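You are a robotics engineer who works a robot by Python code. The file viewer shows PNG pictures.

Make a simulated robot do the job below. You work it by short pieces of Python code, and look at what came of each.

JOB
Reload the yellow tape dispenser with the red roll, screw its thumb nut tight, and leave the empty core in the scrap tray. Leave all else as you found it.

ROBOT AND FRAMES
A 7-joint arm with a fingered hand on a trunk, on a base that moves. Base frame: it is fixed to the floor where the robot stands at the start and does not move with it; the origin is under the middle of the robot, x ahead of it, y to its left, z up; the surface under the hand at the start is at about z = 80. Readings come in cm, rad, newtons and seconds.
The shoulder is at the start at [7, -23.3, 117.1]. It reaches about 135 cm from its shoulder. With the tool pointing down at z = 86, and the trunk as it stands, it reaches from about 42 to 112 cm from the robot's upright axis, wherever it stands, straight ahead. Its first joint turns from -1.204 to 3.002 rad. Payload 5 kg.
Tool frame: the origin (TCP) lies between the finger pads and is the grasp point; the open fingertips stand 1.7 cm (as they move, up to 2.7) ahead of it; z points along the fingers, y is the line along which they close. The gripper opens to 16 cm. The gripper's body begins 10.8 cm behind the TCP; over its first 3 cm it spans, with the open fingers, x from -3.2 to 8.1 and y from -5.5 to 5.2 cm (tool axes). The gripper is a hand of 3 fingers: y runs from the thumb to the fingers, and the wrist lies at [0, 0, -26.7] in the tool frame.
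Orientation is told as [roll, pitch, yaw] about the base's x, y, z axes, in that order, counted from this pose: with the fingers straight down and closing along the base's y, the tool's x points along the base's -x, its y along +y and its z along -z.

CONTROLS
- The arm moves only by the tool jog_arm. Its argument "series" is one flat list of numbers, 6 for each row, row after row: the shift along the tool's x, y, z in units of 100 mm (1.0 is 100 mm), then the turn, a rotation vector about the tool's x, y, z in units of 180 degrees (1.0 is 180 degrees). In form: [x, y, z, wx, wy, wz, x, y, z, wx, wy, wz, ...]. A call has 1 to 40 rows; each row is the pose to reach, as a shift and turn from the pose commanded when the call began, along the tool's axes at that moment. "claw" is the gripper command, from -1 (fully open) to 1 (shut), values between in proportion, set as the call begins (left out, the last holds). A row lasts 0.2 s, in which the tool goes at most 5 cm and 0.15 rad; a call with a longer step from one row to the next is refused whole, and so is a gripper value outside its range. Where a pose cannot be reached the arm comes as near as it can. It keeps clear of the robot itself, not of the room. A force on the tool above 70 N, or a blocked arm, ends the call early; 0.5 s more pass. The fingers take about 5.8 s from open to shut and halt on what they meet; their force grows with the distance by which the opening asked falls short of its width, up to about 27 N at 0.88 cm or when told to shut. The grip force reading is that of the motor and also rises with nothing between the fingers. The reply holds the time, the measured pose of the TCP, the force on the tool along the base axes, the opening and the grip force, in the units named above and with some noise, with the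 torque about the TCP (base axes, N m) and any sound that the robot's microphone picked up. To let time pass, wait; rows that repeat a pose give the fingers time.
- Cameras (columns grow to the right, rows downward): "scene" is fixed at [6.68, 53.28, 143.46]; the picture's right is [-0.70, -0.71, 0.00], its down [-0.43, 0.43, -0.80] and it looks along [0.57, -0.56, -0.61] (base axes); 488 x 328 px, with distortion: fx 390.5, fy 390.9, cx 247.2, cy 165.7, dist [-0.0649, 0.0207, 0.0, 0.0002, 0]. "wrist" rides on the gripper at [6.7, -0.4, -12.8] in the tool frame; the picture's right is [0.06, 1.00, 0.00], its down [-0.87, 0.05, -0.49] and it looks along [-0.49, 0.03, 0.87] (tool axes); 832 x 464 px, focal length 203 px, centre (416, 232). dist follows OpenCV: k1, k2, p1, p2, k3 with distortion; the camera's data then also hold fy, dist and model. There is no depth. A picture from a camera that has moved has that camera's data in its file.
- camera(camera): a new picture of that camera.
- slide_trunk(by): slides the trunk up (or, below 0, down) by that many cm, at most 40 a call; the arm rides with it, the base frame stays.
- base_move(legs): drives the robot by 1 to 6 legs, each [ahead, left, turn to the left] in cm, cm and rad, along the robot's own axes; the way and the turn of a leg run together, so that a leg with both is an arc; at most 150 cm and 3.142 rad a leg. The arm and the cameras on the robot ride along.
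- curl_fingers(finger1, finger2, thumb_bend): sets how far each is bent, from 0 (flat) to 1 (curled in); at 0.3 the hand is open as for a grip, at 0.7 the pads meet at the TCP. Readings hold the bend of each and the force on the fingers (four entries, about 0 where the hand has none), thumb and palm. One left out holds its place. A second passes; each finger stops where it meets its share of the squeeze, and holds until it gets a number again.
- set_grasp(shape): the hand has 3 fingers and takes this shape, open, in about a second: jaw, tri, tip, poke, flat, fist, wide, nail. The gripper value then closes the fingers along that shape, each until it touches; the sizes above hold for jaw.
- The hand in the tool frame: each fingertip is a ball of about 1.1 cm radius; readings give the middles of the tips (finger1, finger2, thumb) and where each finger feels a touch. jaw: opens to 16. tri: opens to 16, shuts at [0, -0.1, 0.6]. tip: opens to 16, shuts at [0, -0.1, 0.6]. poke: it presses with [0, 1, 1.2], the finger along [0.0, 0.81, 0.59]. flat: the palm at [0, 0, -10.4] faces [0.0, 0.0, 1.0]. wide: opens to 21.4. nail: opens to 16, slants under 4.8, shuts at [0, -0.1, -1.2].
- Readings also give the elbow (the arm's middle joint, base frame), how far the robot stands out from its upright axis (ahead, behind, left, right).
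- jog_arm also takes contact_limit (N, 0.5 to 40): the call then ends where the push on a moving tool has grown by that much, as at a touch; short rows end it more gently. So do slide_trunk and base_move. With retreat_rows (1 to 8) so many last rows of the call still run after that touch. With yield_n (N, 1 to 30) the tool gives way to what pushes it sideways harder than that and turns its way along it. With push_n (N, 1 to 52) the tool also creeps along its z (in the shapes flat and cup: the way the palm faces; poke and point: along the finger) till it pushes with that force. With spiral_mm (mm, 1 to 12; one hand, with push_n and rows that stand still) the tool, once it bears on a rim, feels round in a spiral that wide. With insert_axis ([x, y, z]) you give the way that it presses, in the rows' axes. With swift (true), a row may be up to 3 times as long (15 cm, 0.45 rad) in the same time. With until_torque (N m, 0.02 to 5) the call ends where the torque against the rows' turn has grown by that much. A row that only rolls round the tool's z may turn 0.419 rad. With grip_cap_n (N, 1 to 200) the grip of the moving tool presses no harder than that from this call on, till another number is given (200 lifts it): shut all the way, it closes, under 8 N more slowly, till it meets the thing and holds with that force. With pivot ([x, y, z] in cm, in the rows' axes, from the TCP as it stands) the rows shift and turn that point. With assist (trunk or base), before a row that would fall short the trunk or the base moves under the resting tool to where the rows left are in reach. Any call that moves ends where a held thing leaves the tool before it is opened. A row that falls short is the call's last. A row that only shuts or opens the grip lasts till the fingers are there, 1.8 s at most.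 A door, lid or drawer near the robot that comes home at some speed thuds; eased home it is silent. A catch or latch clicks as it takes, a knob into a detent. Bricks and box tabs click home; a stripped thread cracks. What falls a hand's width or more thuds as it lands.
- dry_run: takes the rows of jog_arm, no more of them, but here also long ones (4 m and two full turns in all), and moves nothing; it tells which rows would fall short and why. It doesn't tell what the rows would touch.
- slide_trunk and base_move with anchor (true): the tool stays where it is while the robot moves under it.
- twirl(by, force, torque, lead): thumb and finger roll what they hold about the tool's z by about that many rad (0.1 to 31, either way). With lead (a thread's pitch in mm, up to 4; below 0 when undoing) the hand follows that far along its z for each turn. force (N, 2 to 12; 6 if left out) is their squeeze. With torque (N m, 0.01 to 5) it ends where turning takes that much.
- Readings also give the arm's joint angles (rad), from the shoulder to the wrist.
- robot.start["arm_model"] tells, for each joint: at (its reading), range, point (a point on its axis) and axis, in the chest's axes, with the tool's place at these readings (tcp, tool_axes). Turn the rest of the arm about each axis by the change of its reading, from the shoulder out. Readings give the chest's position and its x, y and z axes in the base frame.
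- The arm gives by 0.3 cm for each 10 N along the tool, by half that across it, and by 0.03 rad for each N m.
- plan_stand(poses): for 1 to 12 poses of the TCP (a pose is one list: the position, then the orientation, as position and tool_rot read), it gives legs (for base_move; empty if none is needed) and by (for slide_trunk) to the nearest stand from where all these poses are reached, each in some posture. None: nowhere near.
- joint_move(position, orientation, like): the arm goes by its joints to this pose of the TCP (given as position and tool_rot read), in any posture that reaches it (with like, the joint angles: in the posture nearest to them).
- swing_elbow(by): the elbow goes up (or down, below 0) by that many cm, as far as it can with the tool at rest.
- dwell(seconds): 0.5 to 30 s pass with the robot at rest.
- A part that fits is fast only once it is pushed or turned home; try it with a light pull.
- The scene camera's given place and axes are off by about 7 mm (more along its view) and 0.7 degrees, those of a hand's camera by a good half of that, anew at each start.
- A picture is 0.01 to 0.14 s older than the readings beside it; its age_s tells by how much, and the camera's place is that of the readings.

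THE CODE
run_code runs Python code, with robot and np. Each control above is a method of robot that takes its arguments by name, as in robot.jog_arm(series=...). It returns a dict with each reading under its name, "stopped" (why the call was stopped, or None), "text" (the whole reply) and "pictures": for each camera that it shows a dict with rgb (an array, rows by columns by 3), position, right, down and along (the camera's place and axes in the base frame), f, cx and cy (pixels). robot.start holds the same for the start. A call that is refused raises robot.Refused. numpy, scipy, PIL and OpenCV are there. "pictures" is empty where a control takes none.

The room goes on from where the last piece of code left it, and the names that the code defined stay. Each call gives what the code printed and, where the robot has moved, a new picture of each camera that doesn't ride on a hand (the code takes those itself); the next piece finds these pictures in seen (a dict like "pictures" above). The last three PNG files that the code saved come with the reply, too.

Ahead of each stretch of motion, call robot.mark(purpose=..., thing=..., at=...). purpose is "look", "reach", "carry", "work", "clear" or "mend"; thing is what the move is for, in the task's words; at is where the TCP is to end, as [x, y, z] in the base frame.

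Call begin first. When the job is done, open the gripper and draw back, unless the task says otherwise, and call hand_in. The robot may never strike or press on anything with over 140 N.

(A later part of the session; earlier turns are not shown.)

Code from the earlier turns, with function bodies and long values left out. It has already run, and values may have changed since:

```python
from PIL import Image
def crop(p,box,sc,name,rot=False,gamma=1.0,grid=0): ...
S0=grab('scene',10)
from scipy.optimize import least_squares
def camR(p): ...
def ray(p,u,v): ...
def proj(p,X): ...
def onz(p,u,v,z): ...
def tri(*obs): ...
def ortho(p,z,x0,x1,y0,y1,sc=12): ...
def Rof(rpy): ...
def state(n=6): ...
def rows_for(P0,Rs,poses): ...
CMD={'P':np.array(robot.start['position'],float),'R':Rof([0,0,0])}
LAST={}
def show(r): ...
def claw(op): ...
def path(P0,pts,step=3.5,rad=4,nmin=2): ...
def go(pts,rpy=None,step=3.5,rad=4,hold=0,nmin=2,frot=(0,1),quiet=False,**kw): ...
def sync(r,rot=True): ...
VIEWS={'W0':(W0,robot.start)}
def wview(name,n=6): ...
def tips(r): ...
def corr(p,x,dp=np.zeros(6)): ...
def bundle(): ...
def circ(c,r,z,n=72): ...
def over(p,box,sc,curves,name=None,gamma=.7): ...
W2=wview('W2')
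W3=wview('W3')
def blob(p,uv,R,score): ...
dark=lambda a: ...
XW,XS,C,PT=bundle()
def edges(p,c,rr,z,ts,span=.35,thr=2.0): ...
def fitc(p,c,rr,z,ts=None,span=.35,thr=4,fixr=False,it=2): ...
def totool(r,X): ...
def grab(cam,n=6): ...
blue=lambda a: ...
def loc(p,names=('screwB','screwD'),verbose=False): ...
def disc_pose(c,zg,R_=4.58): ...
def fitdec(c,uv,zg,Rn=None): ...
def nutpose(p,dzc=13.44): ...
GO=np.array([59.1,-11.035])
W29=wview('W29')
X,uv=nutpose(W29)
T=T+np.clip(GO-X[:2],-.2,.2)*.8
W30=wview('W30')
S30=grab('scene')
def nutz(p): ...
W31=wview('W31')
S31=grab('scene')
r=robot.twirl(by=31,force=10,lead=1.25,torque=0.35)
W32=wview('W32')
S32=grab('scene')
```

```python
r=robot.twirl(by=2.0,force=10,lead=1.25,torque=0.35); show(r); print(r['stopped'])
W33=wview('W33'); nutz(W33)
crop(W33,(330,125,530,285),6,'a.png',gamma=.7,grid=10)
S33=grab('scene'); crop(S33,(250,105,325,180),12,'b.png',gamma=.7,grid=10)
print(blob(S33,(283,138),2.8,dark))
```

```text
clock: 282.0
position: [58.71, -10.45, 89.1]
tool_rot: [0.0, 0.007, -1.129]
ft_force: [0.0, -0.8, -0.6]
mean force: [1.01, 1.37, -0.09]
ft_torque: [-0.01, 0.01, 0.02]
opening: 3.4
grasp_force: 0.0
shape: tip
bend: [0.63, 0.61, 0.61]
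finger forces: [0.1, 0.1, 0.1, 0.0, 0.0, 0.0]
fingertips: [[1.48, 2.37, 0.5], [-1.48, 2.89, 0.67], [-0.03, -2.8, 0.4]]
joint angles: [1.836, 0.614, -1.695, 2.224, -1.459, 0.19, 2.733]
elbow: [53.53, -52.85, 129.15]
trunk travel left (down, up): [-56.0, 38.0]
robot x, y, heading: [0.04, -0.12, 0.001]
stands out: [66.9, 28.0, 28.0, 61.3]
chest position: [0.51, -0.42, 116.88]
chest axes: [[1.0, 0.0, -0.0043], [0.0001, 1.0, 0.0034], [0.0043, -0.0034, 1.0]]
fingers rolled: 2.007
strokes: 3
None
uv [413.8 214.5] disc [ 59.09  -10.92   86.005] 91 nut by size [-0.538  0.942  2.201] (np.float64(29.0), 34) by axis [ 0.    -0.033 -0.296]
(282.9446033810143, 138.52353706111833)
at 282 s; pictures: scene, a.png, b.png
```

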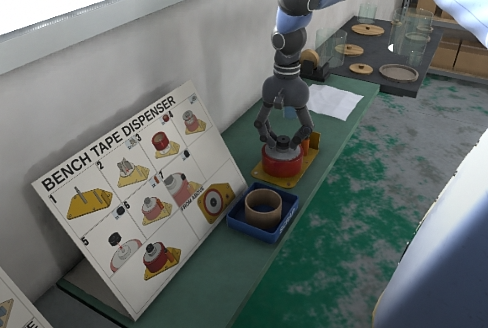

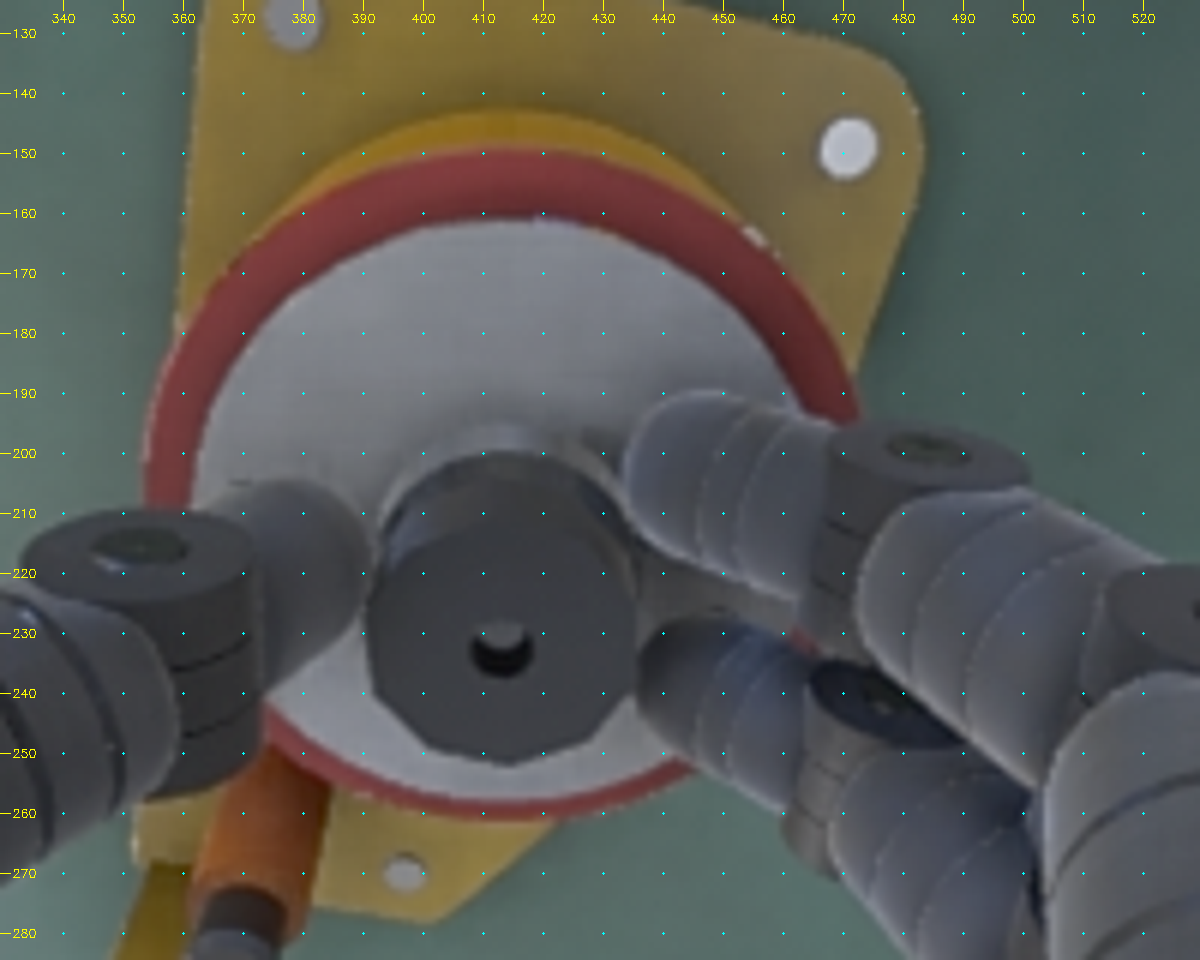

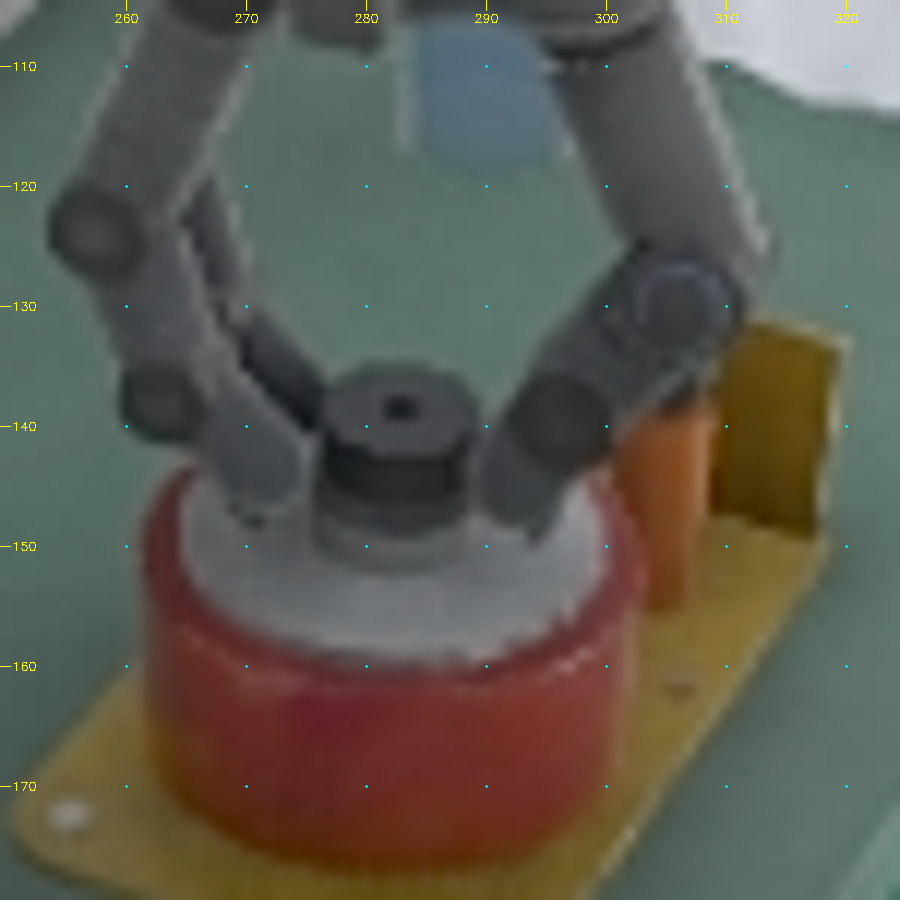

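```python
def fitdec2(c,uv,zg):
    X0=onz(c,*uv,zg); o=c['position']; a0=np.arctan2(*(X0-o)[1::-1])
    e=edges(c,X0,1.74,zg,a0+np.linspace(-1.6,1.6,140),span=.2,thr=2.5); X=np.array([onz(c,u,v,zg) for u,v in e])[:,:2]
    def res(x):
        d=X-x[:2]; a=(np.arctan2(d[:,1],d[:,0])-x[3]+np.pi/10)%(np.pi/5)-np.pi/10
        return np.r_[np.hypot(*d.T)*np.cos(a)-x[2],(x[:2]-X0[:2])*.5]
    s=min((least_squares(res,[*X0[:2],1.7,a],loss='cauchy',f_scale=.025) for a in np.linspace(0,.628,7)),key=lambda s:s.cost)
    return s.x[:3],round(np.degrees(s.x[3])%36,1),int((abs(s.fun)<.04).sum())
for nm,uv,sc in (('W2',(415.8,225.8),('screwA','screwC')),('W32',(414.6,223),('screwB','screwD')),('W33',(413,232.5),('screwB','screwD'))):
    c=loc(VIEWS[nm][0],sc); print(nm,fitdec2(c,uv,88.96),disc_pose(c,85.95))
a=np.hstack([over(p,(int(u)-30,int(v)-38,int(u)+30,int(v)+26),8,[],gamma=.55) for p,(u,v) in ((W2,(416,226)),(W32,(415,223)),(W33,(413,232)))])
b=np.hstack([over(S,(268,128,298,156),16,[]) for S in (S0,S32,S33)]); Image.fromarray(np.vstack([a,b])).save('a.png')
for S in (S0,S32,S33): print(S['rgb'][132:142,281:285].mean((1,2)).round(1))
```

```text
W2 (array([ 59.139, -11.035,   1.714]), np.float64(34.5), 142) (array([ 59.012, -11.049,  86.114]), 86, 93)
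W32 (array([ 59.103, -11.031,   1.688]), np.float64(19.1), 125) (array([ 59.147, -10.968,  85.893]), 89, 92)
W33 (array([ 59.101, -11.023,   1.693]), np.float64(31.9), 133) (array([ 59.138, -10.958,  85.93 ]), 91, 102)
[74.2 74.5 76.  56.8 49.7 53.2 30.4 31.  51.8 51.3]
[71.8 72.2 74.9 52.1 41.6 44.8 25.6 24.7 42.2 42.5]
[71.8 72.  75.1 51.  41.1 44.7 27.1 24.4 41.8 42.9]
at 282 s; pictures: a.png
```

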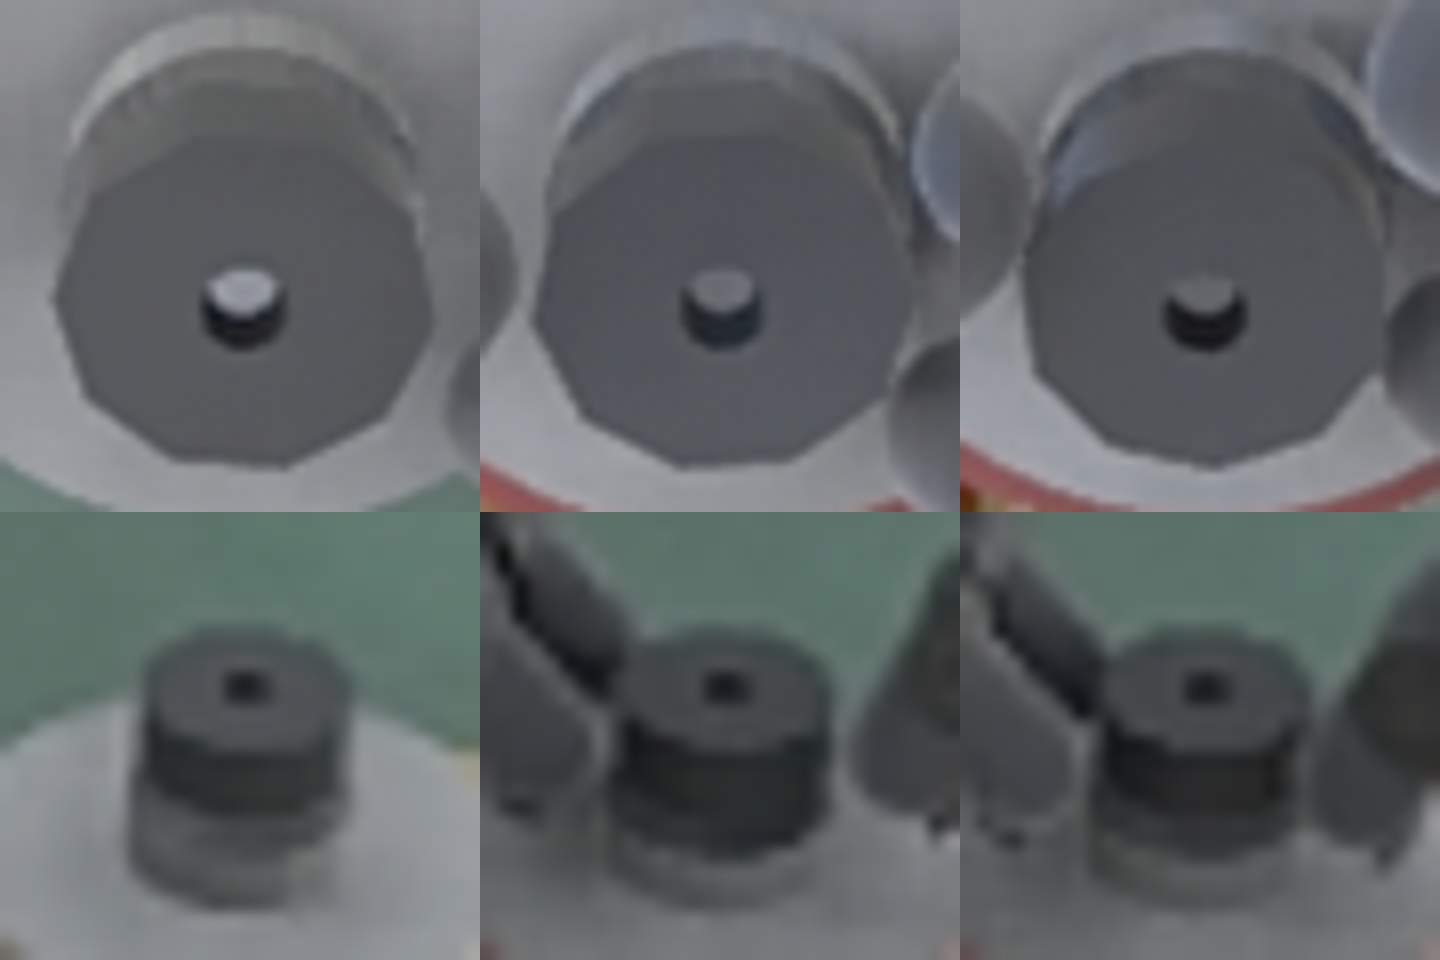

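```python
c=corr(W33,XW); f=fitdec2(c,(413,232.5),c['position'][2]-(loc(W33)['position'][2]-88.96)); print(f)
CMD['P']=np.array(r['position'],float); CMD['R']=Rof([0,0.003,r['tool_rot'][2]])
TT=np.array([59.08,-11.15])
robot.mark(purpose='work',thing='thumb nut',at=[*TT,89.05])
r=go([[*TT,89.05]],rpy=[0,0,-0.386],step=.3,frot=(.15,1),claw=claw(4.3),quiet=True); print(r['stopped'],r['position'],r['tool_rot'],r['ft_force'],r['finger forces'])
W34=wview('W34'); c=loc(W34,('screwA','screwC')); uv=proj(c,[59.1,-11.03,88.96])[0]; print(uv,fitdec2(c,uv,88.96))
assert abs(uv[0]-414)<3.5 and abs(uv[1]-224)<3.5
r=robot.jog_arm(series=[0]*24,claw=1,grip_cap_n=26); LAST['r']=r; print(r['position'],r['opening'],r['grasp_force'],r['mean force'],r['ft_torque'],r['finger forces'])
r=robot.jog_arm(series=sum([[0,0,0,0,0,0.025*(i+1)/np.pi] for i in range(16)],[]),until_torque=0.3); show(r)
W35=wview('W35'); c=loc(W35,('screwA','screwC')); uv=proj(c,[59.1,-11.03,88.96])[0]; print(uv,fitdec2(c,uv,88.96))
crop(W35,(330,125,530,285),6,'a.png',gamma=.7,grid=10)
```

```text
(array([ 59.055, -10.986,   1.693]), np.float64(31.9), 133)
None [59.07, -11.32, 89.17] [0.003, 0.002, -0.388] [-0.5, 0.3, 0.1] [0.1, 0.1, 0.0, 0.1, 0.0, 0.0]
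[414.937 223.173] (array([ 59.135, -11.069,   1.716]), np.float64(32.2), 142)
[59.03, -11.27, 89.04] 2.62 26.7 [0.25, 0.25, 0.21] [0.01, 0.01, -0.03] [12.6, 11.6, 0.1, 0.1, 24.1, 0.0]
clock: 289.5
position: [58.99, -11.27, 89.05]
tool_rot: [0.002, 0.006, -0.575]
ft_force: [-2.5, -0.4, 0.6]
ft_torque: [-0.01, 0.02, 0.27]
opening: 2.55
grasp_force: 25.7
shape: tip
bend: [0.65, 0.65, 0.63]
finger forces: [16.0, 11.3, 0.0, 0.0, 23.1, 0.0]
fingertips: [[1.45, 2.06, 0.57], [-1.51, 2.09, 0.58], [0.0, -2.48, 0.38]]
touch: [[1.22, 1.46, 0.57], [-0.99, 1.44, 0.59], [-0.07, -1.7, 0.47]]
joint angles: [2.046, 0.581, -1.97, 2.229, -1.229, 0.236, 2.183]
elbow: [51.39, -51.18, 138.11]
joints allow a turn about the tool's z of: [0.698, -5.236]
trunk travel left (down, up): [-56.0, 38.0]
robot x, y, heading: [0.04, -0.12, 0.001]
stands out: [65.3, 28.0, 28.0, 60.9]
chest position: [0.48, -0.41, 116.95]
chest axes: [[1.0, 0.0001, -0.004], [-0.0001, 1.0, 0.0034], [0.004, -0.0034, 1.0]]
stopped in row 9: the torque grew by the amount asked; the commanded pose is now the measured one
[415.022 224.639] (array([ 59.116, -11.037,   1.716]), np.float64(31.1), 117)
at 289 s; pictures: scene, a.png
```

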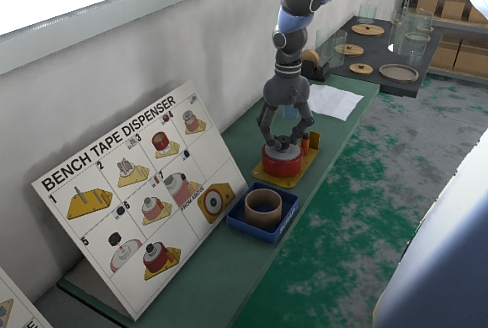

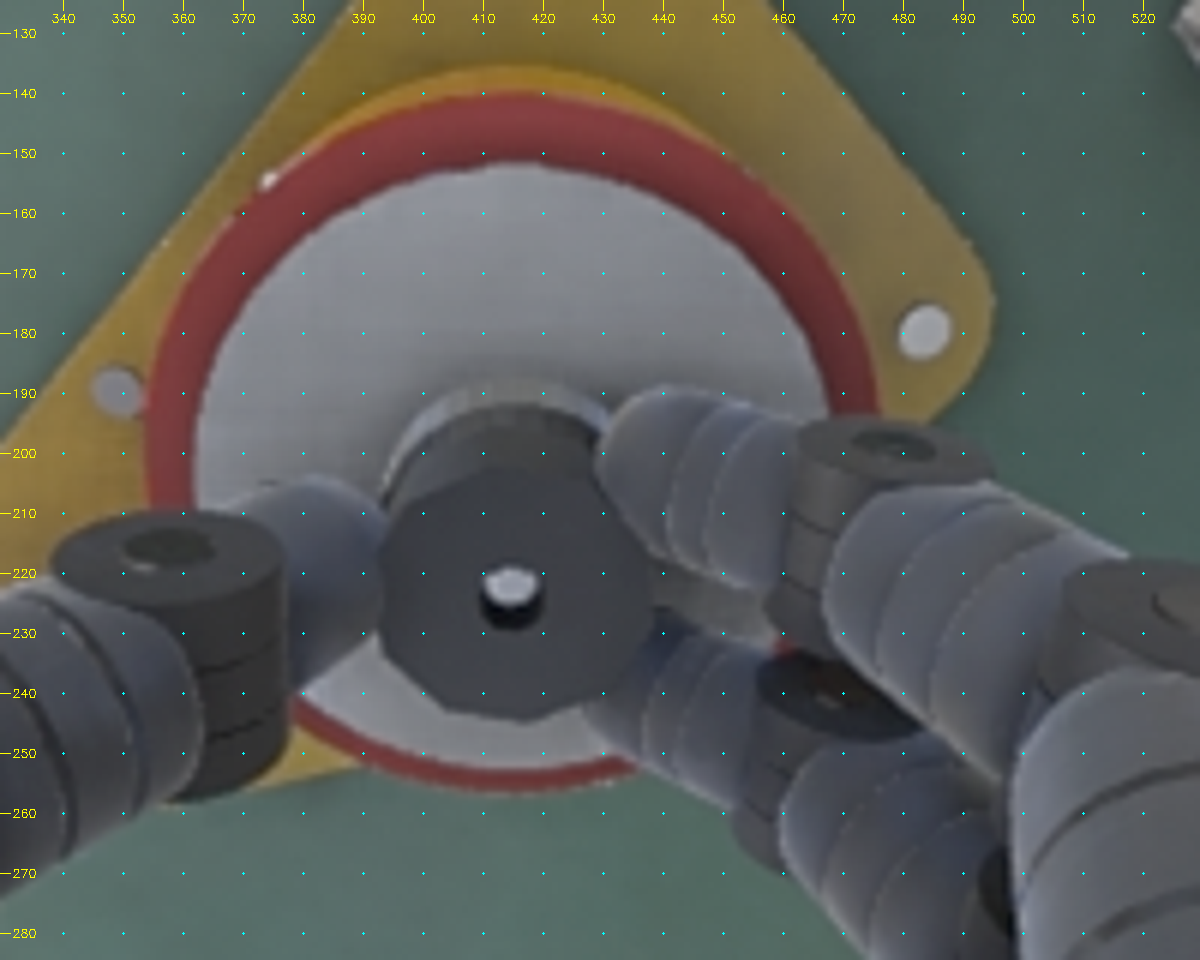

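```python
sync(r)
robot.mark(purpose='clear',thing='thumb nut',at=[55,-12,108])
r=robot.jog_arm(series=[0]*18,claw=claw(5)); LAST['r']=r; print(r['stopped'],r['opening'],r['grasp_force'],r['finger forces'])
W36=wview('W36'); c=loc(W36,('screwA','screwC')); uv=proj(c,[59.1,-11.03,88.96])[0]; print(fitdec2(c,uv,88.96))
r=go([[*CMD['P'][:2],98],[55,-12,108]],step=3,rad=4,claw=-1,grip_cap_n=200,nmin=14,hold=3)
W37=wview('W37'); crop(W37,(150,20,700,300),3,'a.png',gamma=.75)
S37=grab('scene',10)
Image.fromarray(np.hstack([over(S,(130,30,400,320),3,[]) for S in (S0,S37)])).save('b.png')
crop(S37,(215,115,335,250),8,'c.png',gamma=.7)
```

```text
None 5.03 0.0 [0.0, 0.1, 0.1, 0.1, 0.1, 0.0]
(array([ 59.102, -11.046,   1.714]), np.float64(32.4), 142)
clock: 294.5
position: [55.03, -11.74, 108.0]
tool_rot: [0.003, 0.007, -0.585]
ft_force: [0.5, 0.3, 0.4]
mean force: [0.33, -0.02, 0.18]
ft_torque: [-0.01, 0.03, 0.03]
opening: 15.94
grasp_force: 0.0
shape: tip
bend: [0.3, 0.3, 0.3]
finger forces: [0.0, 0.0, 0.0, 0.1, 0.1, 0.0]
fingertips: [[1.53, 8.99, 0.59], [-1.49, 8.99, 0.61], [-0.03, -9.29, 0.41]]
joint angles: [2.407, 0.606, -1.944, 2.25, -1.236, 0.606, 2.203]
elbow: [40.23, -52.7, 151.95]
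joints allow a turn about the tool's z of: [0.698, -5.236]
trunk travel left (down, up): [-56.0, 38.0]
robot x, y, heading: [0.04, -0.12, 0.001]
stands out: [62.9, 28.0, 28.0, 62.0]
chest position: [0.38, -0.47, 117.01]
chest axes: [[1.0, 0.0, -0.0036], [0.0, 1.0, 0.0034], [0.0036, -0.0034, 1.0]]
cmd [ 55. -12. 108.]
at 295 s; pictures: scene, a.png, b.png, c.png
```

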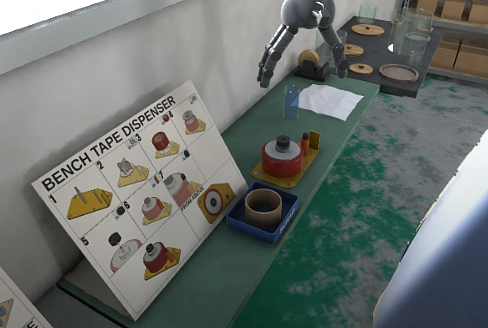

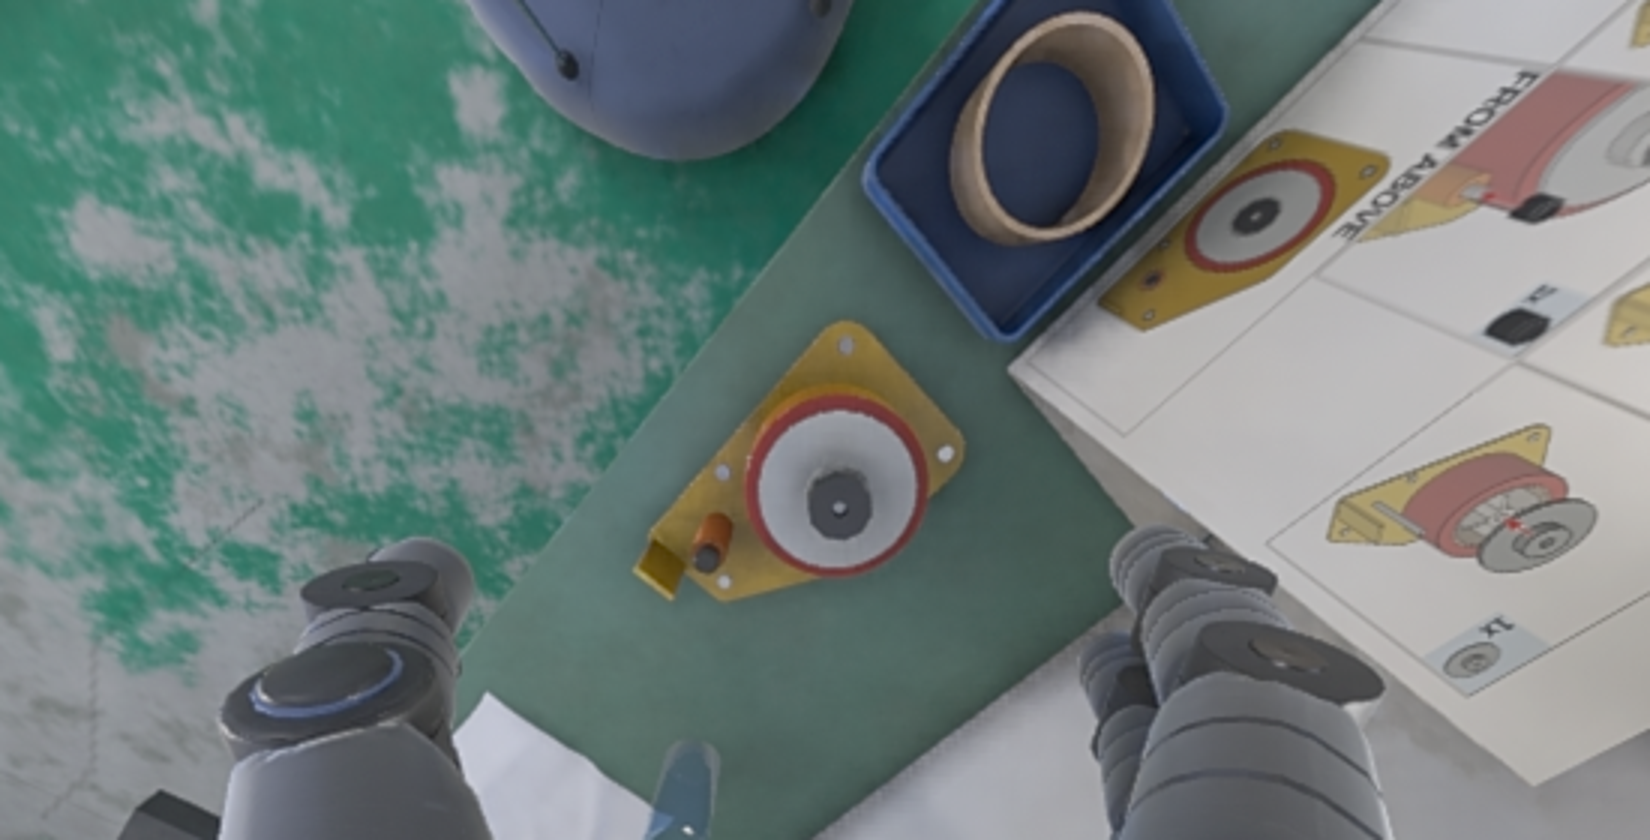

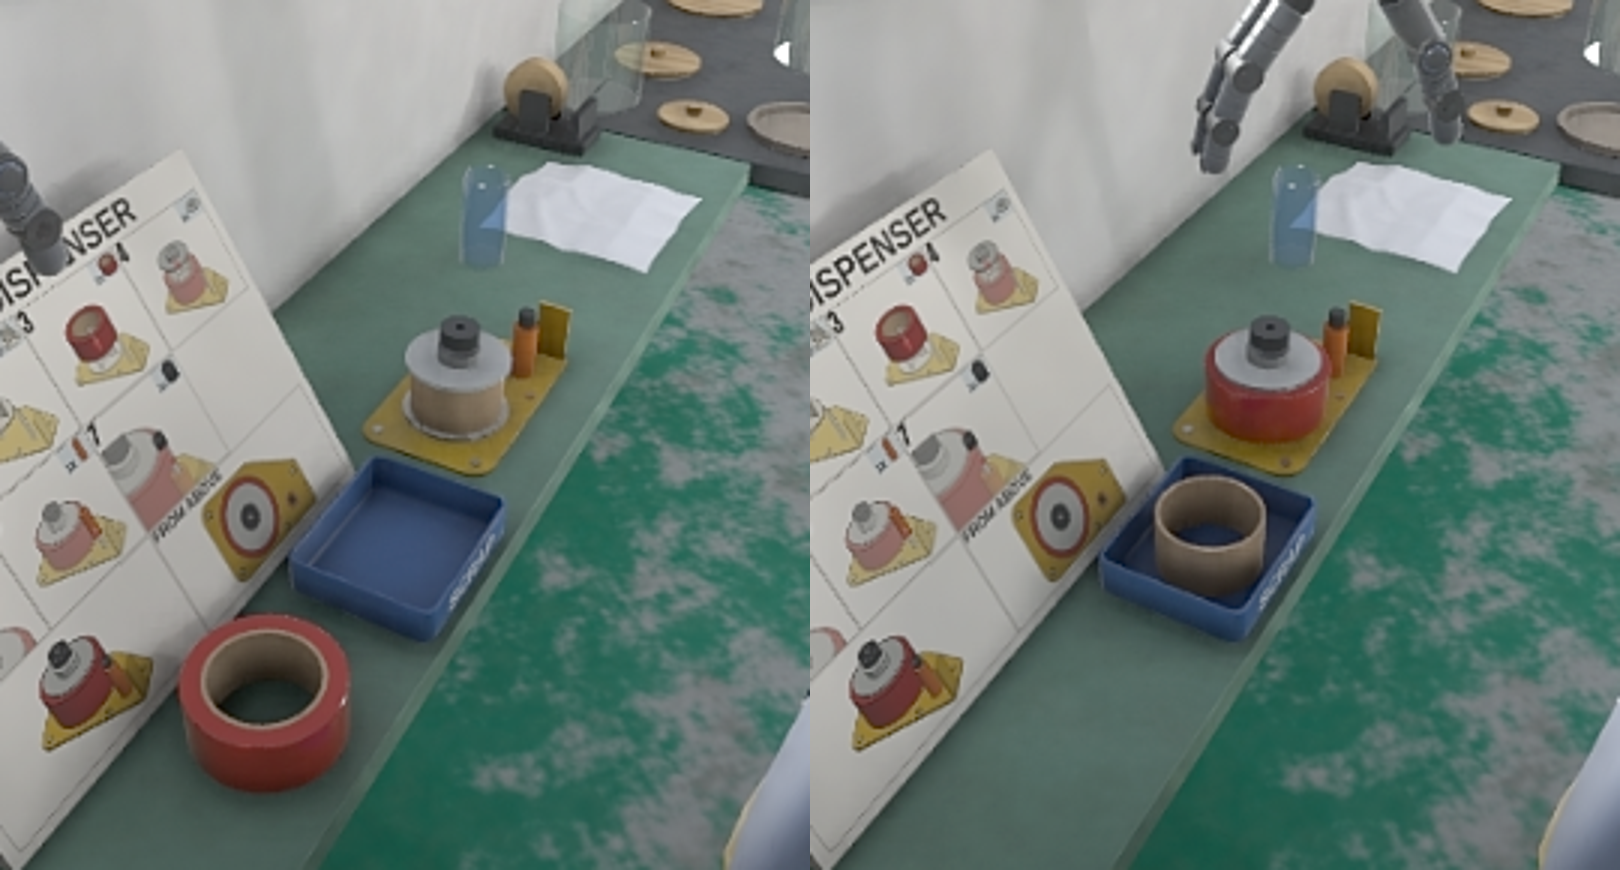

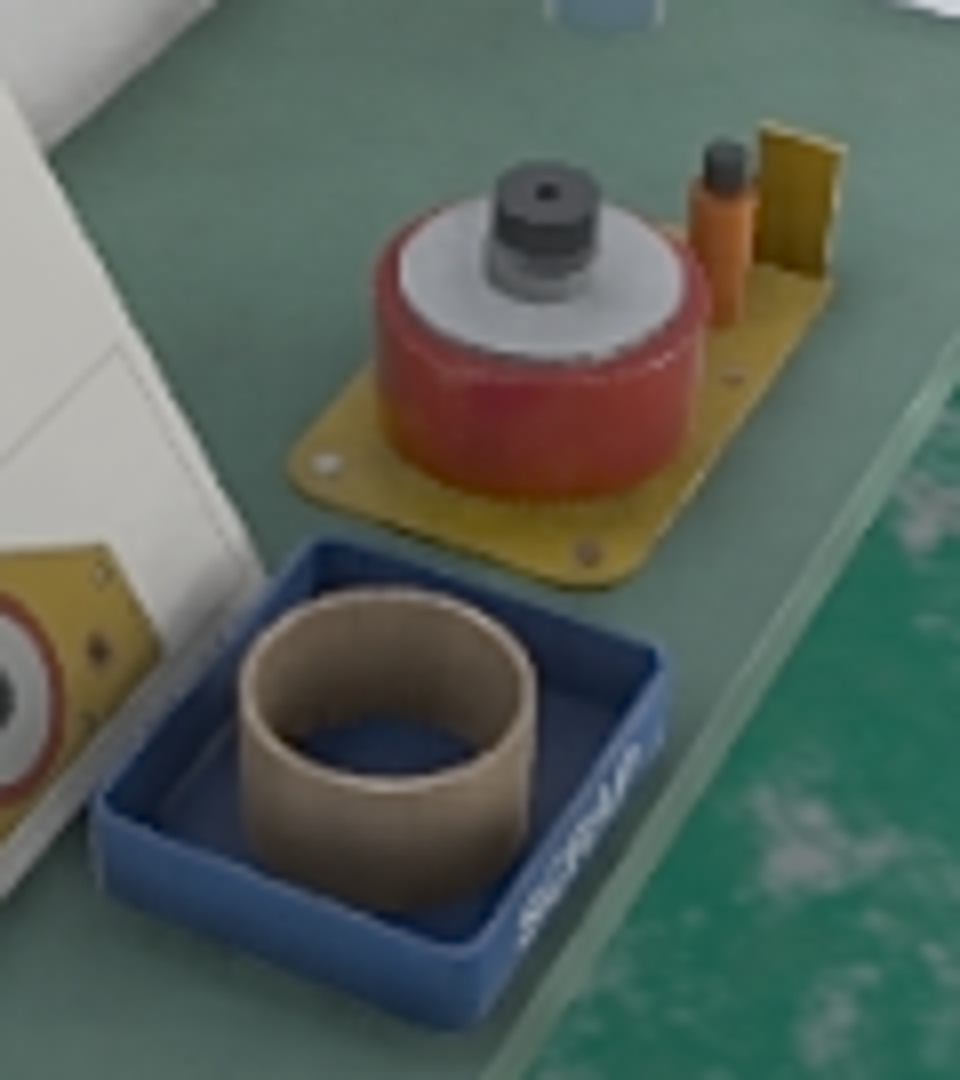

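Request:
hand_in()

```text
Handed in.
```

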